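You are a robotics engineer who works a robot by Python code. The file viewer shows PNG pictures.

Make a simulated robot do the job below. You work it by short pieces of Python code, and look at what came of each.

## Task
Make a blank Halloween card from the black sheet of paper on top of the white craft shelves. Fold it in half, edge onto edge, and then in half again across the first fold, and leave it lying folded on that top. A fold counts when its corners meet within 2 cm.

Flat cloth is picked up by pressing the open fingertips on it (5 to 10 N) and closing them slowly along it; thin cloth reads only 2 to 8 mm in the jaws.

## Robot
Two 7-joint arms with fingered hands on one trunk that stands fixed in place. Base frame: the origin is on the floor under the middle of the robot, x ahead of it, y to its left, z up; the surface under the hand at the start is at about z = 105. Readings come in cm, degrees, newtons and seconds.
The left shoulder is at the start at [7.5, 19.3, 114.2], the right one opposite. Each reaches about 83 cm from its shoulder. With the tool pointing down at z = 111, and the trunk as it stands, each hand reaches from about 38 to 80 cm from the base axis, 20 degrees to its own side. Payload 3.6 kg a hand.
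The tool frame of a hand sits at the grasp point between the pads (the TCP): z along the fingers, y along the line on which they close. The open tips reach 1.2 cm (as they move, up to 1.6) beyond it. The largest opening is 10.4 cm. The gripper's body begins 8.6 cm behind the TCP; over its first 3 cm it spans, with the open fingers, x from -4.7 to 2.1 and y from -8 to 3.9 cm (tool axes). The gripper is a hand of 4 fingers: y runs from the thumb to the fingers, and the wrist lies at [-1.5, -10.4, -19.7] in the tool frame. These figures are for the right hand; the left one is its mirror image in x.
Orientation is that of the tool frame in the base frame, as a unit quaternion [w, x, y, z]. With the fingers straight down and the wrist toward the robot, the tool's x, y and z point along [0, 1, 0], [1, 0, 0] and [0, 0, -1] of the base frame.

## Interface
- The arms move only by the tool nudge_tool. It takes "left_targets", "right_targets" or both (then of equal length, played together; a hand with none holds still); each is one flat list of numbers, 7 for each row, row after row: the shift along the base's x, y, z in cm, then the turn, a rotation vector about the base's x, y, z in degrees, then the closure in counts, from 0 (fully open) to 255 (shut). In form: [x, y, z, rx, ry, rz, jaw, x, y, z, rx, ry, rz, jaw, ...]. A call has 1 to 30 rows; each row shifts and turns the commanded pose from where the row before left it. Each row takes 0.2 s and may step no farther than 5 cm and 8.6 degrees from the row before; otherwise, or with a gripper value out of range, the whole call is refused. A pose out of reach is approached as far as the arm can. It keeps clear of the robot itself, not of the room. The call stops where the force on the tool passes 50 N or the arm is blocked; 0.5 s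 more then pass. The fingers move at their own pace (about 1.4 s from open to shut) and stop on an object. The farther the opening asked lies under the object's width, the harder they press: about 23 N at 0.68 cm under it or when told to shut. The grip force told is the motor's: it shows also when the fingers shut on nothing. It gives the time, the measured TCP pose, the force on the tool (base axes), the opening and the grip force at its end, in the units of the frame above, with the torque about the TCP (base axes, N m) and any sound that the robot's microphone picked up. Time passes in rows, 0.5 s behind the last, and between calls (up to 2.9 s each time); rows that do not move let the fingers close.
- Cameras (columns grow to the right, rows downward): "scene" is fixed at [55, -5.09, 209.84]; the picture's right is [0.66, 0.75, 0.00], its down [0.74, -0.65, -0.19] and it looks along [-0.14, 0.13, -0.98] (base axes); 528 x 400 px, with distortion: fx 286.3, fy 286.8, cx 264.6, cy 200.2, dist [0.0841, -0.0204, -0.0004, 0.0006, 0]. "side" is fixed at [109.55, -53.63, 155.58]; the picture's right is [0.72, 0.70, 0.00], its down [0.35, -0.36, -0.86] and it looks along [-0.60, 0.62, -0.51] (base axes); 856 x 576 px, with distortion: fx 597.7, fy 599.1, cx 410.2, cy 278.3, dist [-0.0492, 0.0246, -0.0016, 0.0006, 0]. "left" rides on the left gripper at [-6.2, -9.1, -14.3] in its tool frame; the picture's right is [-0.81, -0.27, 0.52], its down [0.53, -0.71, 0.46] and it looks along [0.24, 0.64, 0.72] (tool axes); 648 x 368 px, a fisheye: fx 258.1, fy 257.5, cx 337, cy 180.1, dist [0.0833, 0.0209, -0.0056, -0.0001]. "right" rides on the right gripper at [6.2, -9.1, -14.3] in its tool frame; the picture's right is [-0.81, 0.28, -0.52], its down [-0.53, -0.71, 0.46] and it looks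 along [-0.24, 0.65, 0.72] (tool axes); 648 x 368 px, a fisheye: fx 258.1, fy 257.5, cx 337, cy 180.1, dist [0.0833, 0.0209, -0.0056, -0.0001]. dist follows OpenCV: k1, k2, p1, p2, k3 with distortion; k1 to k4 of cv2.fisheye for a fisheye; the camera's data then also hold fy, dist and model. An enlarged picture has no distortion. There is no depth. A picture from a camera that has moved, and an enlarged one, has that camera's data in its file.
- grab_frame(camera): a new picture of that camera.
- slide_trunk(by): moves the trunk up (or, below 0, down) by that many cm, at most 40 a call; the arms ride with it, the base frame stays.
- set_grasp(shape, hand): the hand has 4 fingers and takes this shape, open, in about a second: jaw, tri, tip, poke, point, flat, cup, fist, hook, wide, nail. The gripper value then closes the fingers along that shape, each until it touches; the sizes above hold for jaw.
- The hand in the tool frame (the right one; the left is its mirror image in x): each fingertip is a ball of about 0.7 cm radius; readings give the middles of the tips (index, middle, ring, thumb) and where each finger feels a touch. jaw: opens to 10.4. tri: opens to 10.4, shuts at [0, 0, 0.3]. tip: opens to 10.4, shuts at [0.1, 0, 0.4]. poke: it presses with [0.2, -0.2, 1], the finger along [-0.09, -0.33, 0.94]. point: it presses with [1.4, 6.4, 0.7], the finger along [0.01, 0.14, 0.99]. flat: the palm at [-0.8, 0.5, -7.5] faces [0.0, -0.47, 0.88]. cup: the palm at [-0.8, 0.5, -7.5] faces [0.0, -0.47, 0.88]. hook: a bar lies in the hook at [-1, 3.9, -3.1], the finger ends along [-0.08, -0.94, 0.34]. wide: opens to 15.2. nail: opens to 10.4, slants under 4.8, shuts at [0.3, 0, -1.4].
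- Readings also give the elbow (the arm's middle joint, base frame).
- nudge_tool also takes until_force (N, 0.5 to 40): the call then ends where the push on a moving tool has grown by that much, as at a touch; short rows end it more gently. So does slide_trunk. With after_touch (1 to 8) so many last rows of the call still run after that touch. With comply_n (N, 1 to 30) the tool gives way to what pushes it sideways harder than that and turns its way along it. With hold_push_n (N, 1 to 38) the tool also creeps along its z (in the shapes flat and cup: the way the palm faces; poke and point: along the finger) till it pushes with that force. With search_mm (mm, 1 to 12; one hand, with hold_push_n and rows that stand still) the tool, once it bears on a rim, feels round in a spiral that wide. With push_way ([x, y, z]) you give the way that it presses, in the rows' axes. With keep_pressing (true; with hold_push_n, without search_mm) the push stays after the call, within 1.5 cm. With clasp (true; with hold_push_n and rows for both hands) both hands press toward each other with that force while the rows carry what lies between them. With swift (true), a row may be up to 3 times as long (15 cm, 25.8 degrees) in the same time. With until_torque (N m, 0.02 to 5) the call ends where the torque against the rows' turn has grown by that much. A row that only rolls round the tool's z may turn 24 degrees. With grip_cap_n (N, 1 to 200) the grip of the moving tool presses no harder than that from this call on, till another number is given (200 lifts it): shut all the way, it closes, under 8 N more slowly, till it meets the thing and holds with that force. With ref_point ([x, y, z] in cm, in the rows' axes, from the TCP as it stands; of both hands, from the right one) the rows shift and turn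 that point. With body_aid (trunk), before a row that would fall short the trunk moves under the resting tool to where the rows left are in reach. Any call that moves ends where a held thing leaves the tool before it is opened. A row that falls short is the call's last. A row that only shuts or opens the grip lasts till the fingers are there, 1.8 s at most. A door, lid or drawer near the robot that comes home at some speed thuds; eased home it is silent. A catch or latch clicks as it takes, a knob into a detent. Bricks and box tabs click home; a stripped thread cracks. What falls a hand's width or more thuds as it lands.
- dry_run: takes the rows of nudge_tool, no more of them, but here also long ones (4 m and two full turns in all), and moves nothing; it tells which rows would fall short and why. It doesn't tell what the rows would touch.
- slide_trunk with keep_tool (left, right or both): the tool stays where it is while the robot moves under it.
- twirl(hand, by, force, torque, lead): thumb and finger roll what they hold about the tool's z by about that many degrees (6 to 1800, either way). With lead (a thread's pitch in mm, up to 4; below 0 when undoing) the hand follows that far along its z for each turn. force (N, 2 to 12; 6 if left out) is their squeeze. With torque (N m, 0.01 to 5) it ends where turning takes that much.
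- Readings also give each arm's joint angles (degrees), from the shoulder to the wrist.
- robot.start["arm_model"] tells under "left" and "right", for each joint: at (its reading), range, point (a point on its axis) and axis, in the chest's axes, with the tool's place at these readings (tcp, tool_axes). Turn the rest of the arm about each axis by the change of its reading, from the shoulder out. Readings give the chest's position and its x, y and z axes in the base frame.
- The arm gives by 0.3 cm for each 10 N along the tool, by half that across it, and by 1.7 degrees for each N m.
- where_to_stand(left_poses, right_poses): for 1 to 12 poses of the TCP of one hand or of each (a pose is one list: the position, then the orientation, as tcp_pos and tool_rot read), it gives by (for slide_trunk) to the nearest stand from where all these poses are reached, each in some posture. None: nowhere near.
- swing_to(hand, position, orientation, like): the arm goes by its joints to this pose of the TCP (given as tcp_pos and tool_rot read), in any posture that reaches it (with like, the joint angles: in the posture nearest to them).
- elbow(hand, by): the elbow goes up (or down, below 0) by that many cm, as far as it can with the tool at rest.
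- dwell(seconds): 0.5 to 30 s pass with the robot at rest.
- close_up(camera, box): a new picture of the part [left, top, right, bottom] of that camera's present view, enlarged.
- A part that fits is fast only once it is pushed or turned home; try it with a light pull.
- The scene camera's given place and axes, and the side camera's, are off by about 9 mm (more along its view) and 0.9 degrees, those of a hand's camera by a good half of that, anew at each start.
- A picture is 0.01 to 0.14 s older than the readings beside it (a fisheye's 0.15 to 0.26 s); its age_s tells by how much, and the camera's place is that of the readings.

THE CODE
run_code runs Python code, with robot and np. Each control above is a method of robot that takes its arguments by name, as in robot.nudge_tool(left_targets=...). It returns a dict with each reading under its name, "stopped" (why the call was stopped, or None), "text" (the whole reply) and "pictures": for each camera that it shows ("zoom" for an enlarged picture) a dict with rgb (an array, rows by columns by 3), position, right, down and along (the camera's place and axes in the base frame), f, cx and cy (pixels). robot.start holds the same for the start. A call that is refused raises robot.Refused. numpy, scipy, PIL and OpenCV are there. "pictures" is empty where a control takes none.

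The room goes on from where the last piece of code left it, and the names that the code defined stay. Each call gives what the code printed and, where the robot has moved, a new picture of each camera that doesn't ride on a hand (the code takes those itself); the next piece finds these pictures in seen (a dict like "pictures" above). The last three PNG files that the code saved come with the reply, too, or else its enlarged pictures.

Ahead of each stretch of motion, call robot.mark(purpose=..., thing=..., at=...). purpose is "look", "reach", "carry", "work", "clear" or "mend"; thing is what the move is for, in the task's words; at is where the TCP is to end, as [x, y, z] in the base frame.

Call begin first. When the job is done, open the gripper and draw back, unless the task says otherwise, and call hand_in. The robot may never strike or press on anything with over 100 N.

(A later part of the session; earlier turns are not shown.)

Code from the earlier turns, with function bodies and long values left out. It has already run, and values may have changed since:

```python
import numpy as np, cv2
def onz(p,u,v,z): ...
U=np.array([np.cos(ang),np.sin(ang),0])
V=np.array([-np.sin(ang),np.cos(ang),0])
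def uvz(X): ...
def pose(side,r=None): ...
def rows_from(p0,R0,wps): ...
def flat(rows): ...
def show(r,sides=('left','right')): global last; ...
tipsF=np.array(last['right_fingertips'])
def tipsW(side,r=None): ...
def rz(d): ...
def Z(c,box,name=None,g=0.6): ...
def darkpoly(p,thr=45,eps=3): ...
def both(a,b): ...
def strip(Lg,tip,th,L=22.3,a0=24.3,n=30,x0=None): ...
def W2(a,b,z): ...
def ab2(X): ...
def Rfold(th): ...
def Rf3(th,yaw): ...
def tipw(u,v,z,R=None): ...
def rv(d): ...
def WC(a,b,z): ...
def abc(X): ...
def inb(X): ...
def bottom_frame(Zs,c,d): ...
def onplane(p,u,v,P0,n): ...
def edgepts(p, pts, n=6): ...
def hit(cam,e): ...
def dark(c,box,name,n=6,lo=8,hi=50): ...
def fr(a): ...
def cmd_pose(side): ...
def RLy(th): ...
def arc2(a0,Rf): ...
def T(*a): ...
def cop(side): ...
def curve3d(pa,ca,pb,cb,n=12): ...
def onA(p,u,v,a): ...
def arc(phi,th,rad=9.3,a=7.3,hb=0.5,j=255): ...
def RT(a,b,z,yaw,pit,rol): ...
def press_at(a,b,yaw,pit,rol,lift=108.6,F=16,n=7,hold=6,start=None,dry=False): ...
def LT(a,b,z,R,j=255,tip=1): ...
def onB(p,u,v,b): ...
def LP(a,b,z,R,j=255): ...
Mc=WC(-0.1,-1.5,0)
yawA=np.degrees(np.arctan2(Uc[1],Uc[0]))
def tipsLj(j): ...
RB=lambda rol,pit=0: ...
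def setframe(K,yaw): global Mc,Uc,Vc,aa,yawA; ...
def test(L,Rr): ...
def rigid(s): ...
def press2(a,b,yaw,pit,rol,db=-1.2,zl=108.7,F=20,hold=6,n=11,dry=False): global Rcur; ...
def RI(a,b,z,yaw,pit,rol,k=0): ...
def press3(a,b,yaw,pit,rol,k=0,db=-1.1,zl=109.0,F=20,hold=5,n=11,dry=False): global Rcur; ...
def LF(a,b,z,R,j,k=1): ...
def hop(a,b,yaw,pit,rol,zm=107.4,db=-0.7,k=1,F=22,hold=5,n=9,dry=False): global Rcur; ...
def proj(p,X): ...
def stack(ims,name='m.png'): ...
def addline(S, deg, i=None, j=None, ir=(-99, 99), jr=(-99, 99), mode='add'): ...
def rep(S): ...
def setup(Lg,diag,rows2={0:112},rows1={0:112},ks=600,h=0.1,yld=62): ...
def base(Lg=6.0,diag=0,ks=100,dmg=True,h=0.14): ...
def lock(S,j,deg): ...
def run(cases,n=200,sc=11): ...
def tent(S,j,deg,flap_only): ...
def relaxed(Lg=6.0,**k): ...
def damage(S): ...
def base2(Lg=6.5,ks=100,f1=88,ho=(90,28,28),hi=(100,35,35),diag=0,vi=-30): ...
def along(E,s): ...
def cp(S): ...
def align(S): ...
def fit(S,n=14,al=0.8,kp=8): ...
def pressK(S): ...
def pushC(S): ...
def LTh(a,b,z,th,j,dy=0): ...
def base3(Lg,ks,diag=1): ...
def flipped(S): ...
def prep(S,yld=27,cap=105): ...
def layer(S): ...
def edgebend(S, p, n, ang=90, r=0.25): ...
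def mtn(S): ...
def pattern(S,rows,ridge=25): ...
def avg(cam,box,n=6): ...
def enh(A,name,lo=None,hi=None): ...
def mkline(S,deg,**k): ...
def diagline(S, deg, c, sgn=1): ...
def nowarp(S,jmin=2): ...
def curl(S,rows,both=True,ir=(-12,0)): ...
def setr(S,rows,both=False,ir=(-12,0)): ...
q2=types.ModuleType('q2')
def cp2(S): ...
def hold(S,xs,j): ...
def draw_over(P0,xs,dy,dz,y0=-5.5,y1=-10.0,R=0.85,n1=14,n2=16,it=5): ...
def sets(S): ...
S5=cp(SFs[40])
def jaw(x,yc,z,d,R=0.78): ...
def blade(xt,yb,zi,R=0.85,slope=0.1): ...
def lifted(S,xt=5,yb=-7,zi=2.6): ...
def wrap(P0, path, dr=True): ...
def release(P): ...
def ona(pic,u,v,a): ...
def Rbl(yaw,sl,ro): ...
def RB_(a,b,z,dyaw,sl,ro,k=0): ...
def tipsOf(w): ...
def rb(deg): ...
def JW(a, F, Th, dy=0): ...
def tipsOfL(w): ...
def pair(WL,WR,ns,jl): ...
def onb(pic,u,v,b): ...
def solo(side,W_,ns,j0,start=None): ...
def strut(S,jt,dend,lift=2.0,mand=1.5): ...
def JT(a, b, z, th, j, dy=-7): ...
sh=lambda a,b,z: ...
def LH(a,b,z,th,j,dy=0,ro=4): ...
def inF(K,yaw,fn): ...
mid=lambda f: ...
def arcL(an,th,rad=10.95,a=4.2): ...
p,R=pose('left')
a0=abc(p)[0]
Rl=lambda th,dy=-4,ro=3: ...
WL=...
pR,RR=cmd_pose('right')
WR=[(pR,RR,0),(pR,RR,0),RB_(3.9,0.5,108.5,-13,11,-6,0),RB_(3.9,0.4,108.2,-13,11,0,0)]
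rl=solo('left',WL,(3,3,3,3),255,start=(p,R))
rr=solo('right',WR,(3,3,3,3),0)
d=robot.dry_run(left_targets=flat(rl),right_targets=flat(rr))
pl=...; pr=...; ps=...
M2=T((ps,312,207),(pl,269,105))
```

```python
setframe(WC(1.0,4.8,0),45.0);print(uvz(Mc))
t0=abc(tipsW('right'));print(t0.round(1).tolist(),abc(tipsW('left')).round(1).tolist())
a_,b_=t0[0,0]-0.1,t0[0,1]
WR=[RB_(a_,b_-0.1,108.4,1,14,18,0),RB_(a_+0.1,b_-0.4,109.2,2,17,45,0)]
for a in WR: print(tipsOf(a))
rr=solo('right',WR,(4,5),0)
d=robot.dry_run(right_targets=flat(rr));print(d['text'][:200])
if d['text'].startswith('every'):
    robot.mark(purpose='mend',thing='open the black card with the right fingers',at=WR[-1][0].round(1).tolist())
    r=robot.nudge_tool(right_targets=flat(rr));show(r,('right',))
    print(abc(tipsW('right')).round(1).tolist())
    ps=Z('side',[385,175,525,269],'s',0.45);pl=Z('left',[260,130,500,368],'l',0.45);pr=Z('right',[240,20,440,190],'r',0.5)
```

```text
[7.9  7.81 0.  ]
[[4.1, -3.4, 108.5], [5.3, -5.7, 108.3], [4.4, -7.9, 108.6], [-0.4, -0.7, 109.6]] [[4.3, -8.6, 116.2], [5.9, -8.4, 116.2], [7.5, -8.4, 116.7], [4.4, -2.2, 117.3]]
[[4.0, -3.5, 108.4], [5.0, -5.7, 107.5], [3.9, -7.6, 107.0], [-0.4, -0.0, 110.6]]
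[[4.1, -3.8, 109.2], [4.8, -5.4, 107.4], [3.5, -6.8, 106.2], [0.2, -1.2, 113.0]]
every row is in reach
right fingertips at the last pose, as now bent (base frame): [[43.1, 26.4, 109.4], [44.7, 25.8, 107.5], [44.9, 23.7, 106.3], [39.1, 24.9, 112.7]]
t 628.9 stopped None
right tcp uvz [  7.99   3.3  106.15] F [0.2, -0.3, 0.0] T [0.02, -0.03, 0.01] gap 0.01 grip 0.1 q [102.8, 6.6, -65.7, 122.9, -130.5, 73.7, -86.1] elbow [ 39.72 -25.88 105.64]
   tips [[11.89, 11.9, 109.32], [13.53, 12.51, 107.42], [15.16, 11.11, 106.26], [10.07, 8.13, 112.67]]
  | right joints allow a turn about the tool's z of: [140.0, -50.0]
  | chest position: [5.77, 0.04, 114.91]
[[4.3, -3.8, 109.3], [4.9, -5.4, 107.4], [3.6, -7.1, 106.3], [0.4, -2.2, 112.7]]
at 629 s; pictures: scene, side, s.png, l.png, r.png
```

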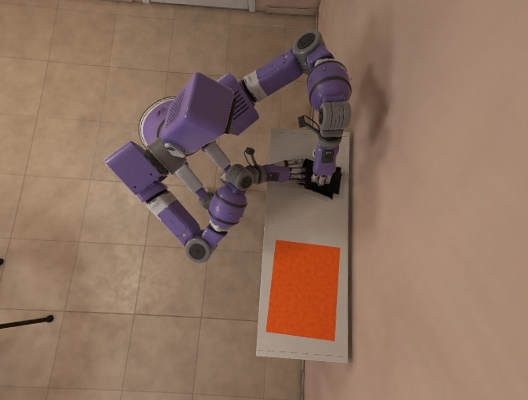

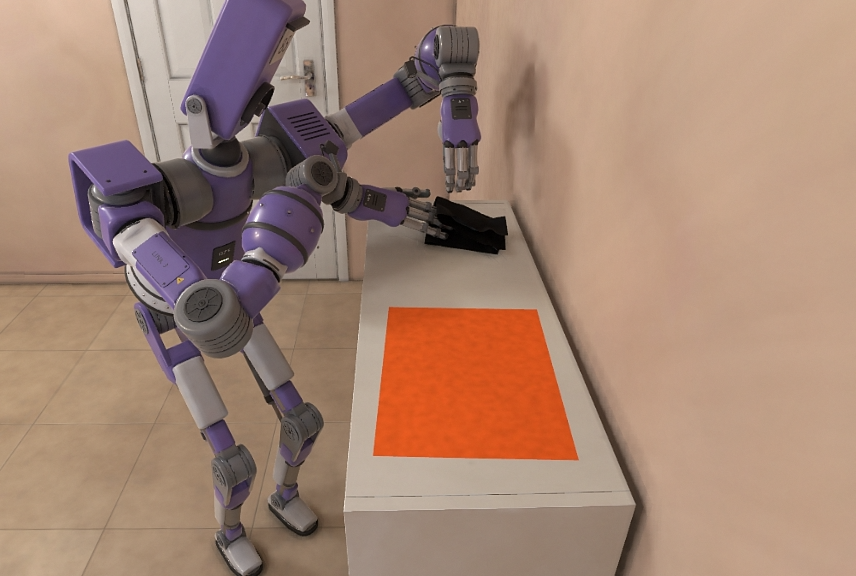

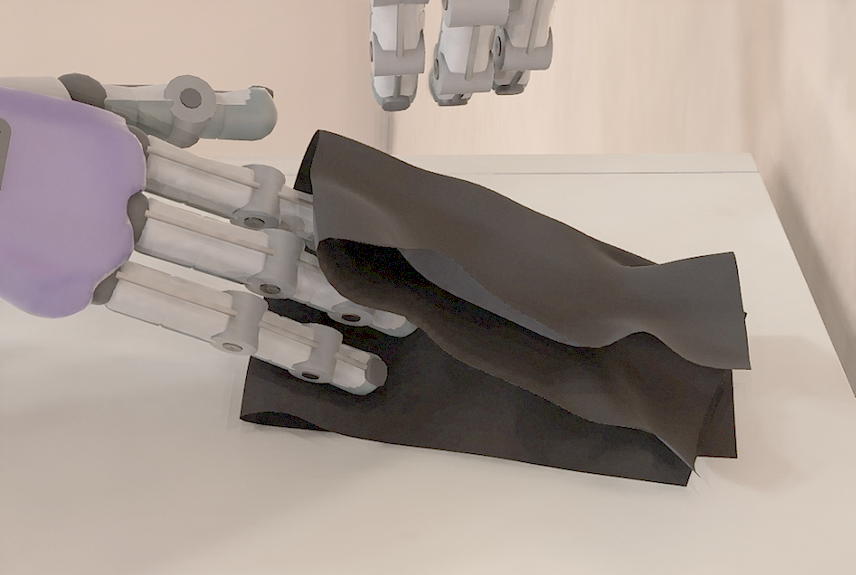

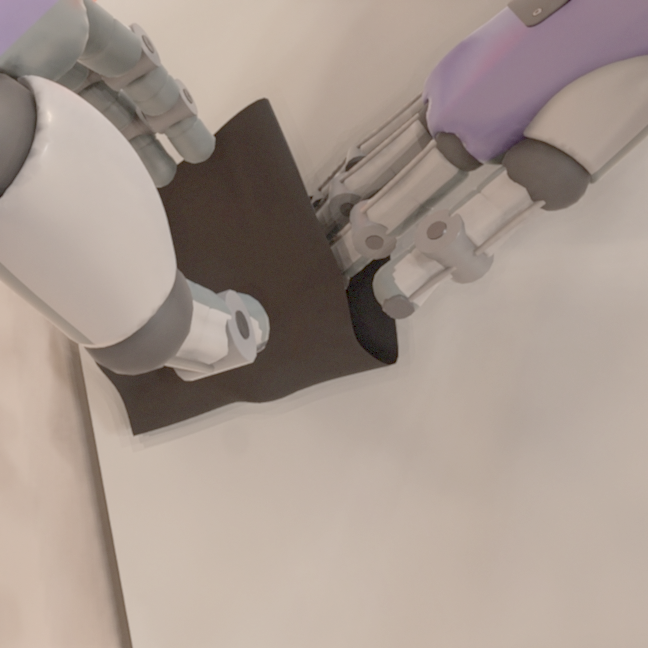

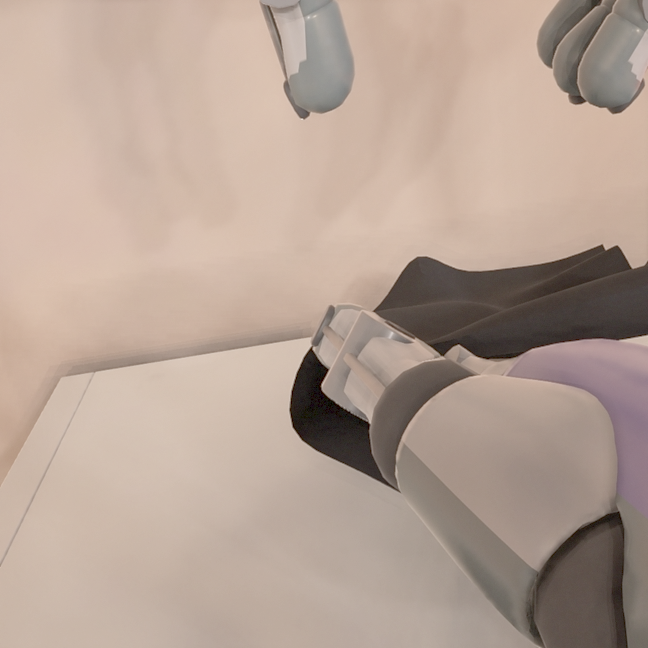

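```python
import inspect
pS=Z('side',[385,175,525,269],'s.png');pL=Z('left',[260,130,500,368],'l.png');pR=Z('right',[240,20,440,190],'r.png')
print(abc(tipsW('right')).round(1),abc(tipsW('left')).round(1))
```

```text
[[  4.3  -3.8 109.3]
 [  4.9  -5.4 107.4]
 [  3.6  -7.1 106.3]
 [  0.4  -2.2 112.7]] [[  4.3  -8.6 116.2]
 [  5.9  -8.4 116.2]
 [  7.5  -8.4 116.6]
 [  4.4  -2.2 117.3]]
at 629 s; pictures: s.png.png, l.png.png, r.png.png
```

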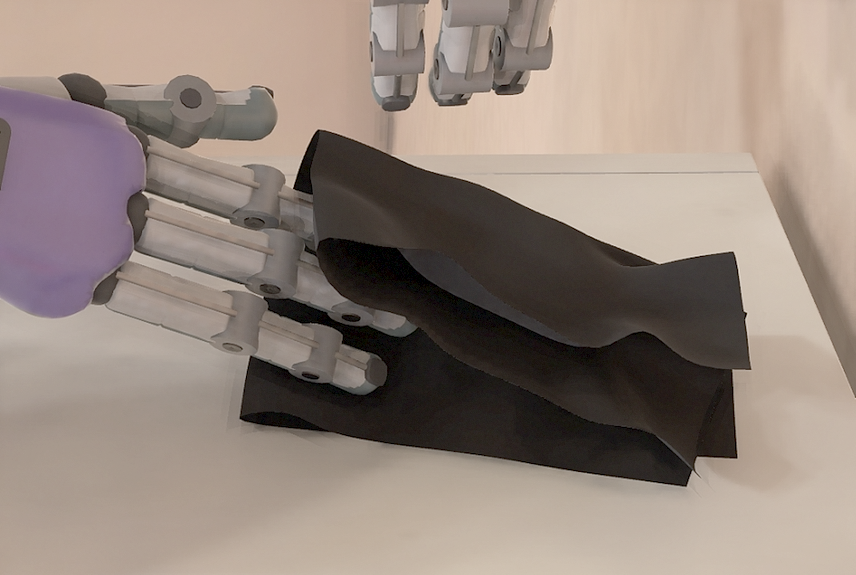

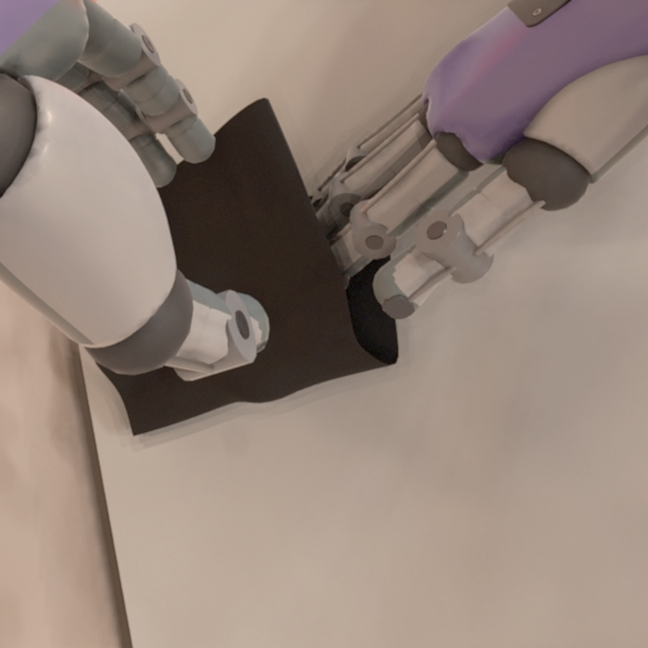

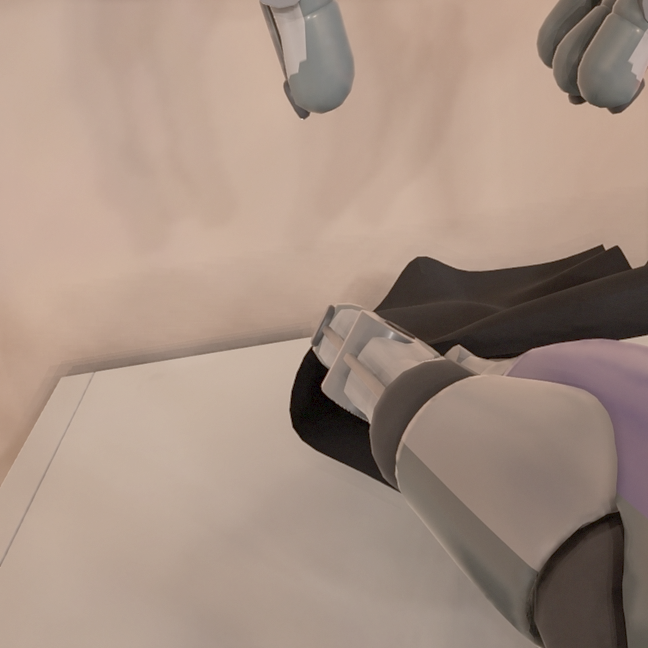

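```python
print('M2',T((pS,318,246),(pL,267,99)))
print('K top',T((pS,320,130),(pL,362,345)), T((pS,320,130),(pL,398,362)))
print('K',T((pL,398,362),(pR,292,420)))
print('hinge far',T((pS,735,253),(pL,135,435)),T((pL,135,435),(pR,418,257)))
print('M1',abc(onz(pS,241,420,105.2)).round(1),'A',abc(onz(pS,687,485,105.2)).round(1),'D',abc(onz(pS,736,457,105.2)).round(1))
pC=Z('scene',[150,120,290,230],'c.png')
```

```text
M2 ([1.8, -11.0, 112.2], [0.04, 0.04])
K top ([2.4, -0.9, 111.6], [0.09, 0.09]) ([2.1, -0.0, 111.2], [0.53, 0.53])
K ([1.7, -0.2, 110.2], [0.17, 0.17])
hinge far ([15.6, -1.2, 107.2], [0.38, 0.38]) ([13.2, -3.0, 109.8], [2.03, 2.03])
M1 [ -0.2  -8.3 105.2] A [ 12.8 -12.8 105.2] D [ 14.5 -11.  105.2]
at 629 s; pictures: c.png.png
```

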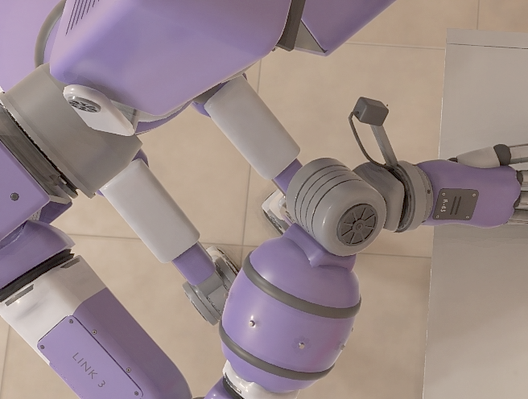

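```python
for ro in (45,68,90):
  for sl in (17,14,10):
    w=RB_(4.6,-5.3,110.6,2,sl,ro,0);print(ro,sl,tipsOf(w))
print(tipsF)
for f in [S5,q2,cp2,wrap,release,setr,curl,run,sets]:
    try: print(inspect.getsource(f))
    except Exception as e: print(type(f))
```

```text
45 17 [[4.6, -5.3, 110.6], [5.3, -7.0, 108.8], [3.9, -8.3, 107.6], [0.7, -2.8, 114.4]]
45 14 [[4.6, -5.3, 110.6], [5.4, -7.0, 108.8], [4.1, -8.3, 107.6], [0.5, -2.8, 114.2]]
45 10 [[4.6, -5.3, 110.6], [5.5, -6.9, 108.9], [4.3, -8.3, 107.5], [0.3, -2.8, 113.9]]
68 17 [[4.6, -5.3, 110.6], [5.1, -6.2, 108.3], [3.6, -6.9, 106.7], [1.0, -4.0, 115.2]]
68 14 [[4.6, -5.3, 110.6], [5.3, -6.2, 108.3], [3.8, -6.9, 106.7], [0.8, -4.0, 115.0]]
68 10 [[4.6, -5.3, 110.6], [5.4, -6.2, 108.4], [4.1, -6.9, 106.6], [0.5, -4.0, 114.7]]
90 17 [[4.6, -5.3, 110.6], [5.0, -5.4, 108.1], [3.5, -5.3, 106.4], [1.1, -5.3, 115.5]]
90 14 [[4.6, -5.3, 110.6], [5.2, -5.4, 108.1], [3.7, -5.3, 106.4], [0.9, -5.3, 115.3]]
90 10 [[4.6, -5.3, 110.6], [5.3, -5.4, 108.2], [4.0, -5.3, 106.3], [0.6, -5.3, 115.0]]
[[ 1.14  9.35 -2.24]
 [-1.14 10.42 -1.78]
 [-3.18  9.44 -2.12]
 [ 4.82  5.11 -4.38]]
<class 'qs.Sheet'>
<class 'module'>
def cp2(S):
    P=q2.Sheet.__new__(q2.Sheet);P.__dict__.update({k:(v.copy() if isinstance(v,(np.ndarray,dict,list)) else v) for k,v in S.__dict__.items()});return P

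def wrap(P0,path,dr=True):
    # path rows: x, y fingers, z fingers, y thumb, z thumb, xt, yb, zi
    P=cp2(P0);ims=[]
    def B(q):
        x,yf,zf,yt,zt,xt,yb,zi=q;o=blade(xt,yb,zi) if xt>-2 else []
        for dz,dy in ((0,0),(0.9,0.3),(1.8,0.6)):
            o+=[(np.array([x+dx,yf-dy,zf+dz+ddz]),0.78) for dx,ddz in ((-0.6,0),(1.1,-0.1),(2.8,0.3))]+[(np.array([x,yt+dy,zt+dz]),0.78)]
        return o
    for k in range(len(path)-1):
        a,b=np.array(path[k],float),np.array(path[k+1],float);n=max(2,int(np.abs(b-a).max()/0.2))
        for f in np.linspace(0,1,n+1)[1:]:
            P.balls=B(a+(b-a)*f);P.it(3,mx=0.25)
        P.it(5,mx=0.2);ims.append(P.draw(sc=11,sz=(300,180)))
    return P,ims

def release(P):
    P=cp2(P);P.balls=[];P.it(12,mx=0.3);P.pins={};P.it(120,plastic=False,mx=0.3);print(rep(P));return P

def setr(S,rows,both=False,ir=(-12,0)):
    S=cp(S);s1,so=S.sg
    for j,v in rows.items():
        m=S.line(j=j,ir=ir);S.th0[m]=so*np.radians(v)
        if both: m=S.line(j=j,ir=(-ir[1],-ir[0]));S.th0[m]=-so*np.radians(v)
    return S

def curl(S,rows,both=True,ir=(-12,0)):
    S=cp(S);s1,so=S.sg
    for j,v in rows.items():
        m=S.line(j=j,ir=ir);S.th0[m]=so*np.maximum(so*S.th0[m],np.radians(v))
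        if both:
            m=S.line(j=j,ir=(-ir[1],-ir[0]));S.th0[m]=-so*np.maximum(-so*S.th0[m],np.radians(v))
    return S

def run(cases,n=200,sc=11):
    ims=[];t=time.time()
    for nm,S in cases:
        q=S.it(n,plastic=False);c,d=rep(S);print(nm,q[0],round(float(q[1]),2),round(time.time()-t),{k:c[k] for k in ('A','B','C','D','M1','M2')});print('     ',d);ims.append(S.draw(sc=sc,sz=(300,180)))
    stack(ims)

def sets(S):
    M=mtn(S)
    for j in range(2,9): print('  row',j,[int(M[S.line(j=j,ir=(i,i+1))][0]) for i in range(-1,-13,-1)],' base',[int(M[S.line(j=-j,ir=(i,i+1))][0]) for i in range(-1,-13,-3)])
at 629 s; pictures: none, as the robot has not moved
```

```python
w1=RB_(4.8,-4.7,110.2,2,16,68,0);w2=RB_(5.0,-5.4,110.7,2,15,90,0)
print(tipsOf(w1),tipsOf(w2))
rr=solo('right',[w1,w2],[5,5],0)
print(robot.dry_run(right_targets=flat(rr))['text'][:300])
robot.mark(purpose='mend',thing='folded black card',at=[float(x) for x in w2[0]])
r=robot.nudge_tool(right_targets=flat(rr));show(r,('right',));print(abc(tipsW('right')).round(1))
pS=Z('side',[385,175,525,269],'s');pL=Z('left',[260,130,500,368],'l');pR=Z('right',[240,20,440,190],'r')
```

```text
[[4.8, -4.7, 110.2], [5.4, -5.6, 107.9], [3.9, -6.3, 106.3], [1.1, -3.4, 114.8]] [[5.0, -5.4, 110.7], [5.5, -5.5, 108.2], [4.0, -5.4, 106.5], [1.4, -5.4, 115.5]]
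every row is in reach
right fingertips at the last pose, as now bent (base frame): [[44.9, 25.8, 110.8], [45.2, 26.1, 108.2], [44.3, 24.9, 106.4], [42.4, 23.0, 114.7]]
t 631.5 stopped None
right tcp uvz [  7.15   5.41 111.5 ] F [0.2, -0.1, 0.9] T [-0.02, 0.04, -0.02] gap 0.01 grip 0.0 q [82.1, 3.8, -56.1, 125.1, -142.5, 62.3, -61.4] elbow [ 35.18 -27.97  95.8 ]
   tips [[13.77, 12.82, 110.84], [13.8, 13.33, 108.3], [13.9, 11.76, 106.39], [13.95, 9.11, 114.7]]
  | right joints allow a turn about the tool's z of: [290.0, -170.0]
  | chest position: [5.77, 0.03, 114.91]
[[  5.3  -5.7 110.8]
 [  5.8  -5.7 108.3]
 [  4.2  -5.8 106.4]
 [  1.5  -6.  114.7]]
at 632 s; pictures: scene, side, s.png, l.png, r.png
```

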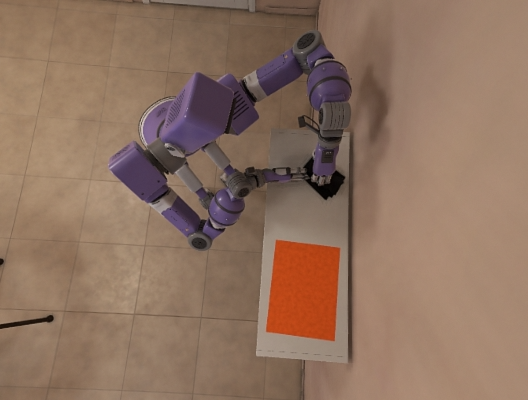

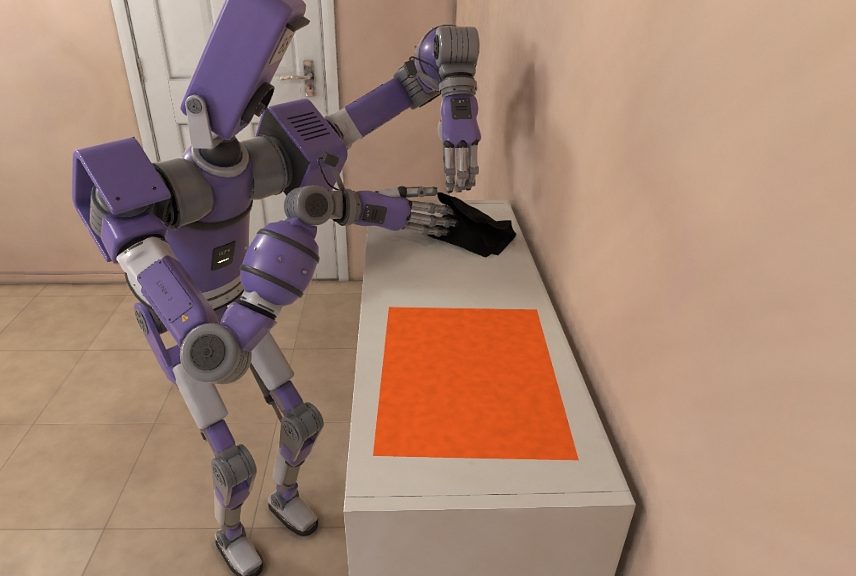

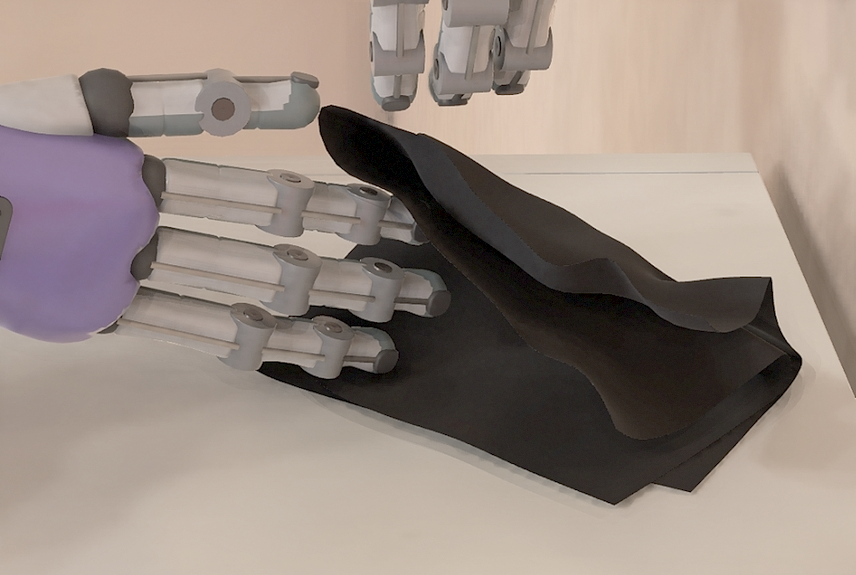

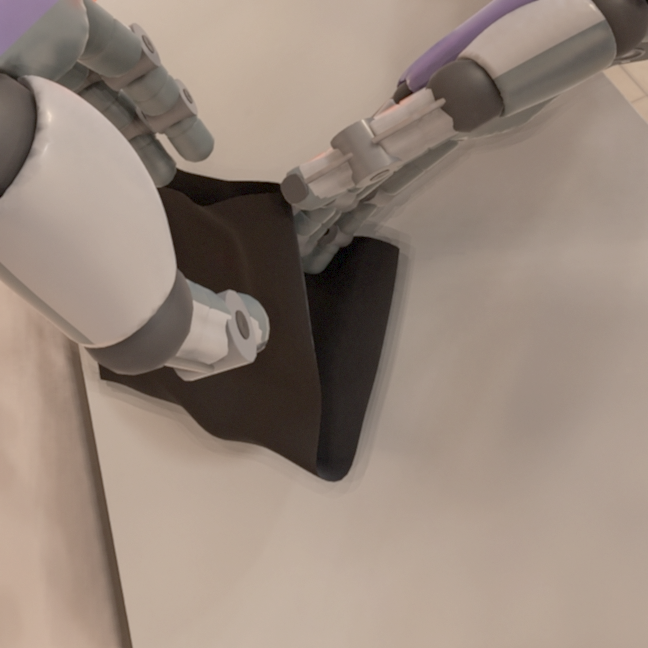

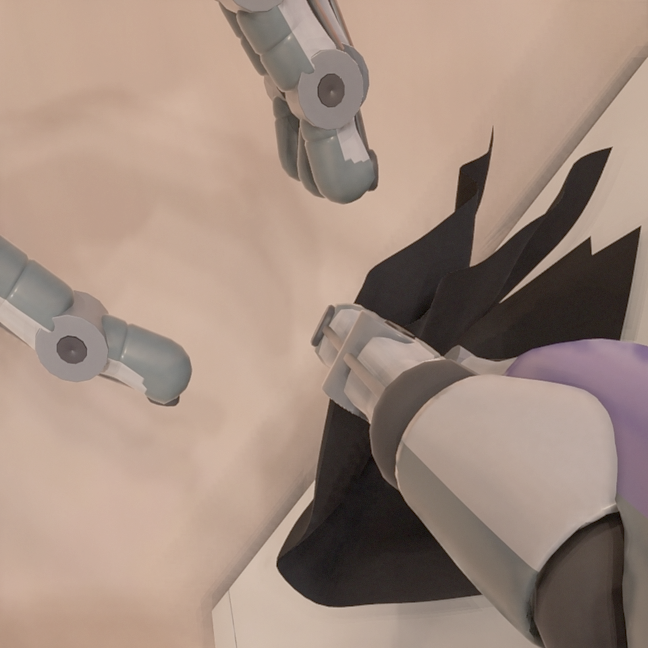

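```python
print('M2',T((pS,321,108),(pL,282,184)))
print('K',T((pL,338,480),(pR,280,565)),abc(onz(pL,338,480,105.8)).round(1))
print('M1',T((pS,258,370),(pL,398,248)),abc(onz(pL,398,248,105.6)).round(1))
A_=onz(pS,614,503,105.2);D_=onz(pS,692,491,105.2);H_=onz(pS,801,362,105.8)
print('A',abc(A_).round(1),uvz(A_),'D',abc(D_).round(1),uvz(D_),'Hfar',abc(H_).round(1),uvz(H_))
print('A tri',T((pS,614,503),(pR,640,227)),'D tri',T((pS,692,491),(pR,590,237)))
print('C',T((pS,770,277),(pR,492,128)),'B',T((pS,630,437),(pR,611,148)))
print('Hfar tri',T((pS,801,362),(pL,100,380)))
print(uvz(onz(pL,338,480,105.8)),uvz(onz(pL,398,248,105.6)))
pC=Z('scene',[270,140,370,215],'c')
```

```text
M2 ([2.1, -6.3, 114.5], [0.05, 0.05])
K ([5.6, 2.3, 110.1], [0.48, 0.48]) [  6.8   3.  105.8]
M1 ([0.4, -4.7, 105.1], [0.11, 0.11]) [  0.2  -4.6 105.6]
A [ 10.5 -13.9 105.2] [ 22.16  17.7  105.2 ] D [ 12.9 -13.2 105.2] [ 21.57  20.12 105.2 ] Hfar [ 17.3  -5.9 105.8] [ 14.47  24.88 105.8 ]
A tri ([10.4, -13.9, 105.1], [0.08, 0.08]) D tri ([12.8, -13.0, 105.0], [0.1, 0.1])
C ([14.3, -13.1, 111.1], [0.95, 0.95]) B ([10.6, -14.8, 107.8], [0.03, 0.03])
Hfar tri ([17.7, -4.6, 105.3], [0.14, 0.14])
[  5.16  14.67 105.8 ] [ 12.49   7.86 105.6 ]
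at 632 s; pictures: c.png
```

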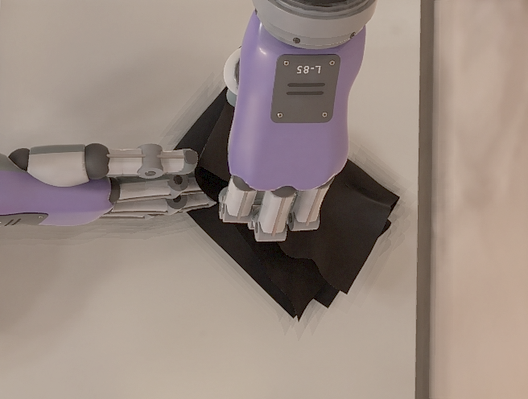

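```python
p,R=cmd_pose('right');print(abc(p),abc(pose('right')[0]))
robot.mark(purpose='mend',thing='folded black card',at=[float(x) for x in p-[0,0,0.6]])
r=robot.nudge_tool(right_targets=[0,0,-0.15,0,0,0,0]*7,until_force=2.0);show(r,('right',));print(abc(tipsW('right')).round(1))
print([l for l in r['text'].split('\n') if 'touch' in l])
pS=Z('side',[385,175,525,269],'s');pL=Z('left',[260,130,500,368],'l');pR=Z('right',[240,20,440,190],'r')
```

```text
[ -2.51   0.75 111.47] [ -2.42   0.65 111.5 ]
t 633.9 stopped stopped in row 7 (right hand): the force on the tool changed by as much as was asked; the commanded pose now lies on the row's line, as far along as the tool got
right tcp uvz [  7.16   5.25 110.53] F [-0.2, -0.1, 1.9] T [-0.02, -0.2, 0.0] gap 0.01 grip 0.1 q [81.0, 4.5, -57.0, 125.3, -143.6, 61.0, -62.1] elbow [ 35.31 -28.78  95.21]
   tips [[13.8, 12.66, 109.97], [13.85, 13.18, 107.44], [13.64, 11.68, 105.64], [13.95, 8.91, 113.8]]
  | right joints allow a turn about the tool's z of: [290.0, -170.0]
  | chest position: [5.77, 0.02, 114.91]
  | stopped in row 7 (right hand): the force on the tool changed by as much as was asked; the commanded pose now lies on the row's line, as far along as the tool got
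[[  5.1  -5.7 110. ]
 [  5.6  -5.7 107.4]
 [  4.1  -5.6 105.6]
 [  1.3  -6.  113.8]]
[]
at 634 s; pictures: scene, side, s.png, l.png, r.png
```

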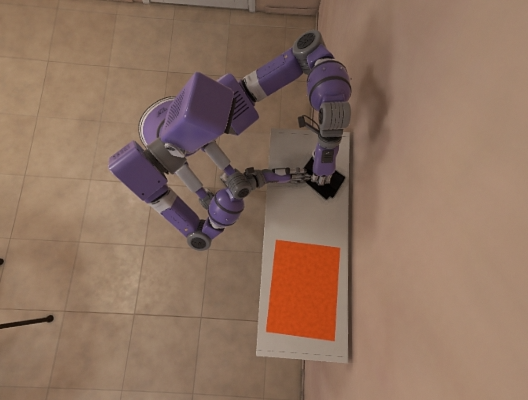

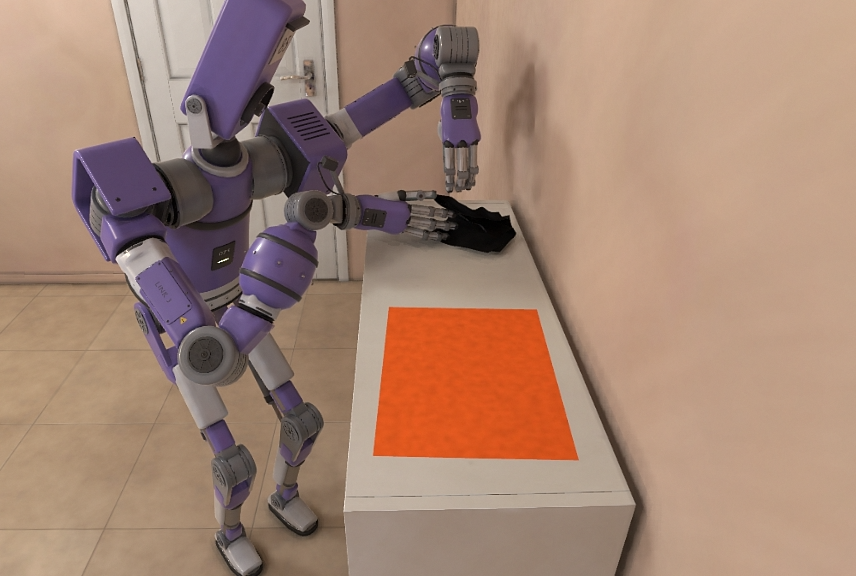

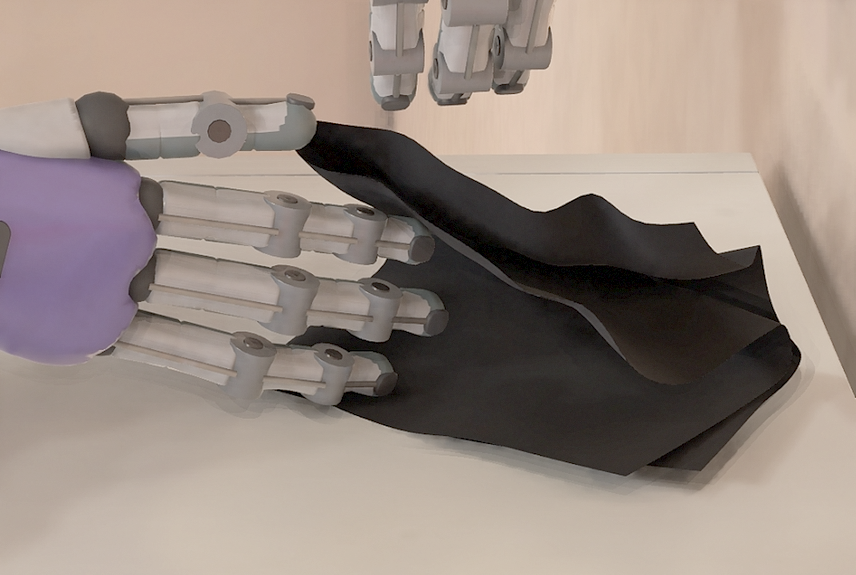

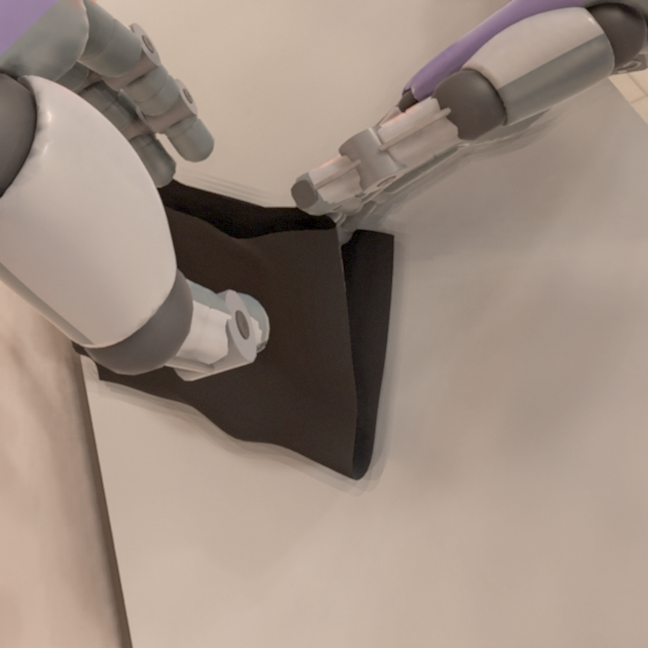

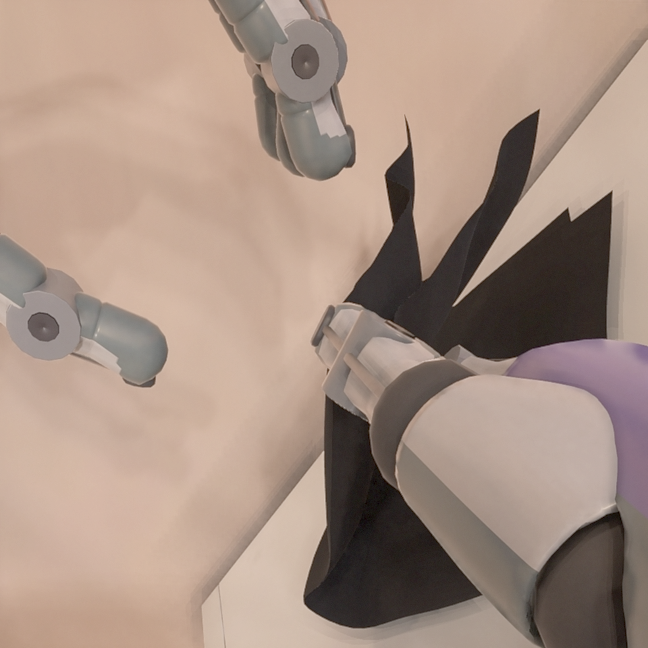

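```python
d=(3.6*U-2.2*V);n=6
rr=[list(d/n)+[0,0,0,0] for _ in range(n)];rl=[list(d/n)+[0,0,0,135] for _ in range(n)]
print(robot.dry_run(left_targets=flat(rl),right_targets=flat(rr))['text'][:200])
robot.mark(purpose='mend',thing='folded black card',at=[float(x) for x in pose('right')[0]+d])
r=robot.nudge_tool(left_targets=flat(rl),right_targets=flat(rr));show(r,('right',));print(abc(tipsW('right')).round(1))
pS=Z('side',[385,175,525,269],'s');pL=Z('left',[260,130,500,368],'l');pR=Z('right',[240,20,440,190],'r')
```

```text
every row is in reach
left fingertips at the last pose, as now bent (base frame): [[47.5, 18.9, 116.3], [48.6, 20.2, 116.3], [49.7, 21.4, 116.7], [43.0, 23.6, 117.3]]
right fingertips at the last pose
t 636.0 stopped None
right tcp uvz [ 10.55   3.16 110.66] F [0.1, 0.5, 3.1] T [0.03, -0.3, 0.04] gap 0.01 grip 0.1 q [80.5, 11.9, -53.3, 128.9, -136.9, 59.1, -64.7] elbow [ 37.96 -31.74  95.29]
   tips [[17.16, 10.6, 110.08], [17.21, 11.12, 107.55], [16.84, 9.63, 105.68], [17.33, 6.85, 113.91]]
  | left joints allow a turn about the tool's z of: [90.0, -100.0]
  | right joints allow a turn about the tool's z of: [360.0, -170.0]
  | chest position: [5.77, 0.03, 114.91]
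[[  3.2  -9.1 110.1]
 [  3.7  -9.2 107.6]
 [  2.2  -8.9 105.7]
 [ -0.6  -9.5 113.9]]
at 636 s; pictures: scene, side, s.png, l.png, r.png
```

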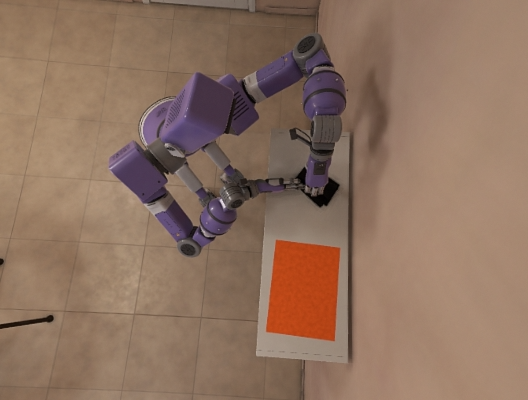

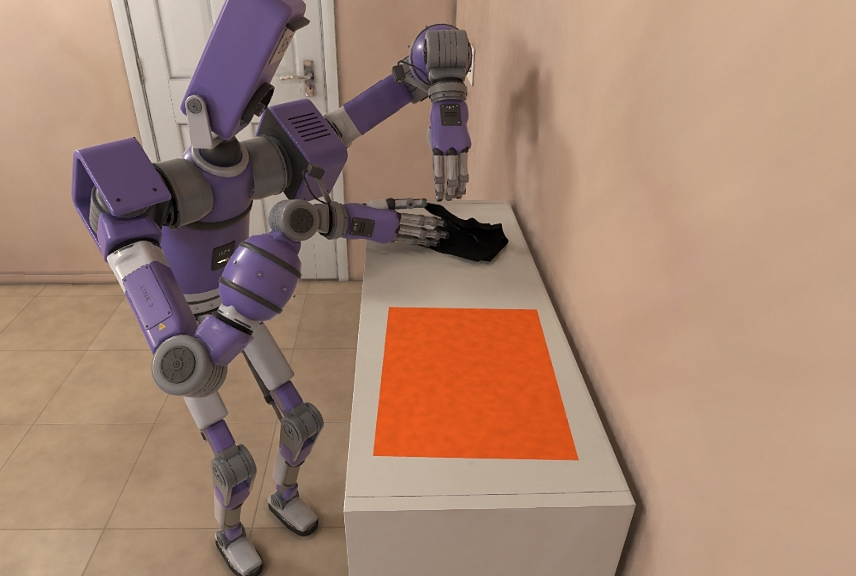

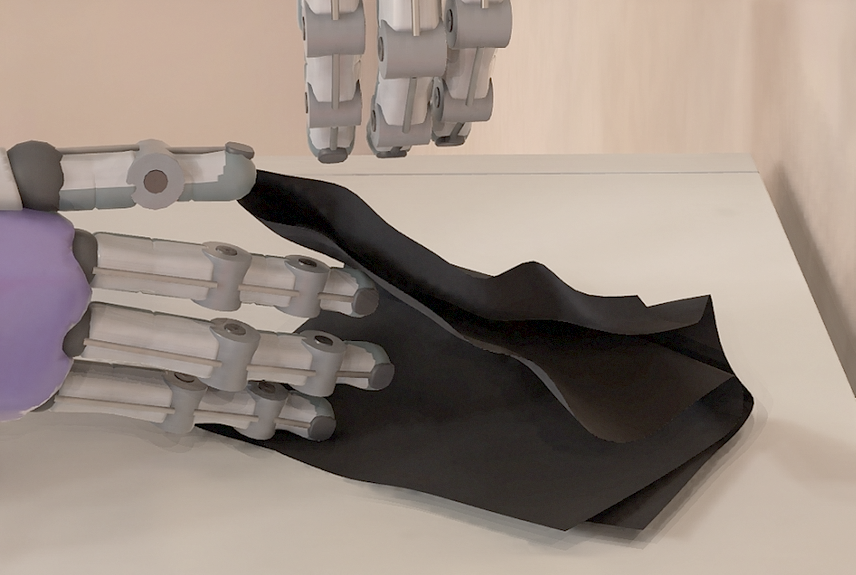

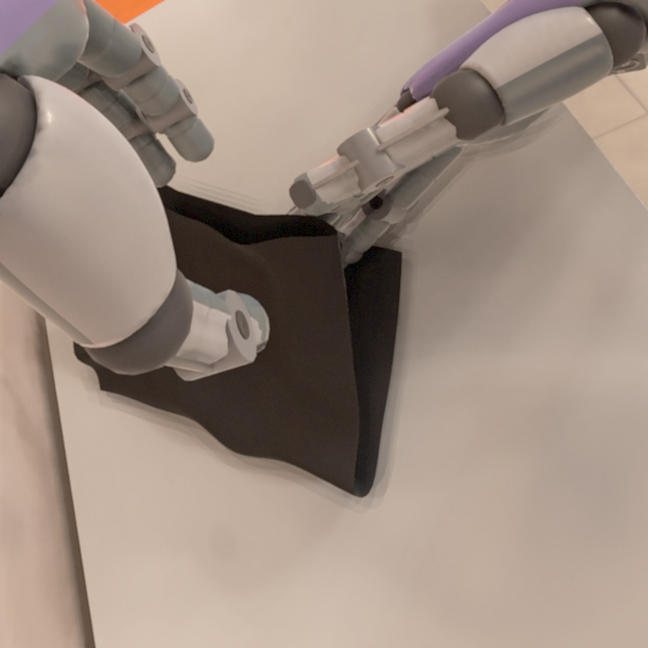

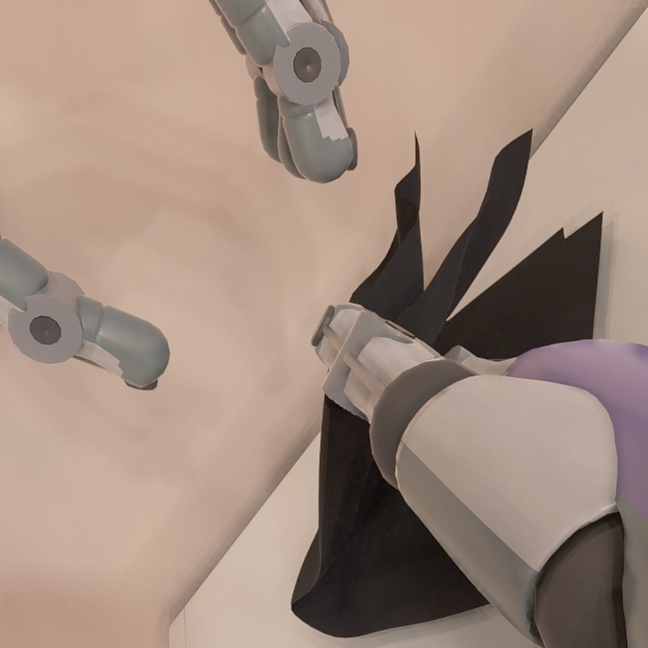

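```python
print('M2',T((pS,243,190),(pL,338,232)))
print('K',T((pL,365,495),(pR,292,605)),abc(onz(pL,365,495,105.8)).round(1))
print('M1',T((pS,196,427),(pL,402,252)),abc(onz(pL,402,252,105.3)).round(1))
print('A tri',T((pS,566,530),(pR,602,212)),'D tri',T((pS,643,529),(pR,563,229)))
print('C',T((pS,711,295),(pR,415,131)),'B',T((pS,610,441),(pR,532,129)))
print('Hfar tri',T((pS,752,402),(pL,77,350)))
print(abc(tipsW('right')).round(1))
pS2=Z('side',[405,190,475,250],'s2',0.45);pR2=Z('right',[270,60,400,190],'r2',0.45);pL2=Z('left',[350,170,450,270],'l2',0.45)
```

```text
M2 ([-0.5, -8.1, 112.7], [0.31, 0.31])
K ([3.2, -0.4, 108.2], [0.31, 0.31]) [  3.8   0.1 105.8]
M1 ([-1.8, -8.2, 104.9], [0.18, 0.18]) [ -2.   -8.1 105.3]
A tri ([8.6, -16.9, 105.9], [0.04, 0.04]) D tri ([11.0, -16.1, 105.5], [0.07, 0.07])
C ([12.5, -15.0, 112.1], [0.34, 0.34]) B ([9.7, -17.3, 109.2], [0.15, 0.15])
Hfar tri ([15.4, -9.9, 106.7], [0.38, 0.38])
[[  3.2  -9.1 110.1]
 [  3.7  -9.2 107.6]
 [  2.2  -8.9 105.7]
 [ -0.6  -9.5 113.9]]
at 636 s; pictures: s2.png, r2.png, l2.png
```

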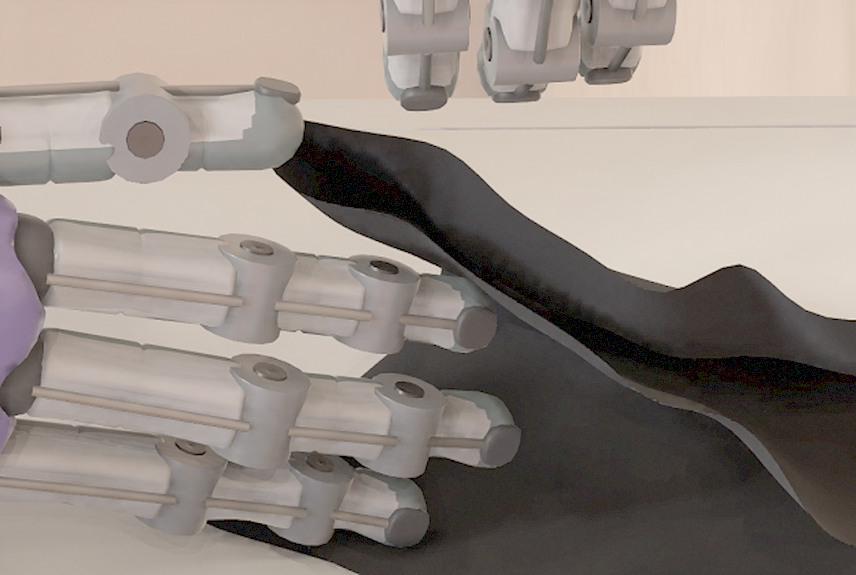

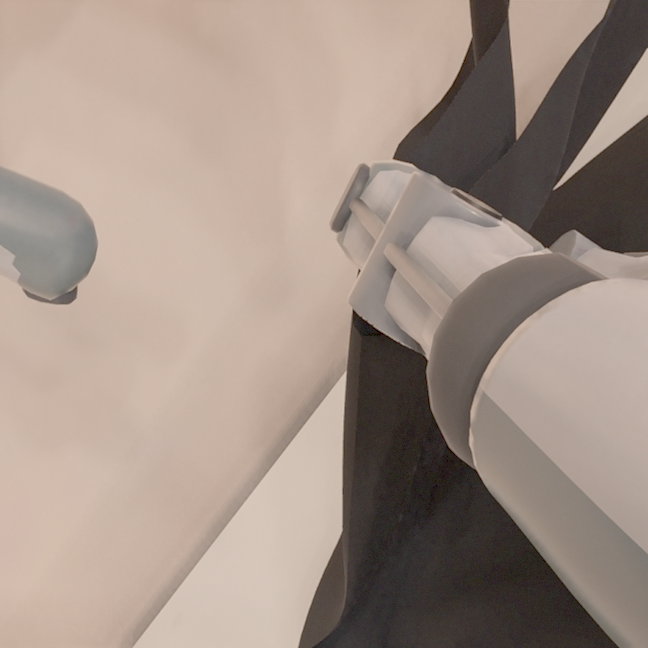

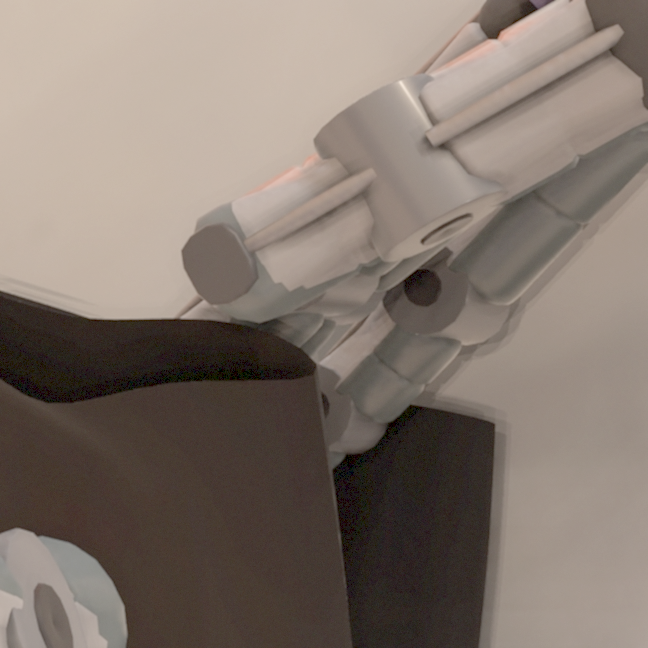

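```python
pr,Rr=pose('right');ring=tipsW('right')[2];print(uvz(ring),abc(cmd_pose('right')[0]),abc(pr))
def turnR(ang,sh,n=8,start=None):
    p,R=start or pose('right');c=ring.copy()
    return [(c+sh*f+rz(ang*f)@(p-c),rz(ang*f)@R,0) for f in np.linspace(0,1,n+1)[1:]]
for sh in (np.zeros(3),1.5*U-1.0*V,3*U-1.5*V):
    Wp=turnR(37,sh);rr=rows_from(pr,Rr,Wp)
    print(uvz(ring+sh),robot.dry_run(right_targets=flat(rr))['text'][:300])
```

```text
[ 16.84   9.63 105.68] [ -4.63  -2.95 110.4 ] [ -4.53  -2.84 110.66]
[ 16.84   9.63 105.68] every row is in reach
right fingertips at the last pose, as now bent (base frame): [[45.6, 22.1, 109.8], [45.6, 22.6, 107.3], [45.1, 21.1, 105.4], [45.3, 18.4, 113.7]]
[ 18.34   8.63 105.68] every row is in reach
right fingertips at the last pose, as now bent (base frame): [[46.0, 20.4, 109.8], [46.1, 20.9, 107.3], [45.5, 19.4, 105.4], [45.7, 16.7, 113.7]]
[ 19.84   8.13 105.68] every row is in reach
right fingertips at the last pose, as now bent (base frame): [[46.7, 19.0, 109.8], [46.8, 19.5, 107.3], [46.2, 18.0, 105.4], [46.5, 15.3, 113.7]]
at 636 s; pictures: scene, side
```

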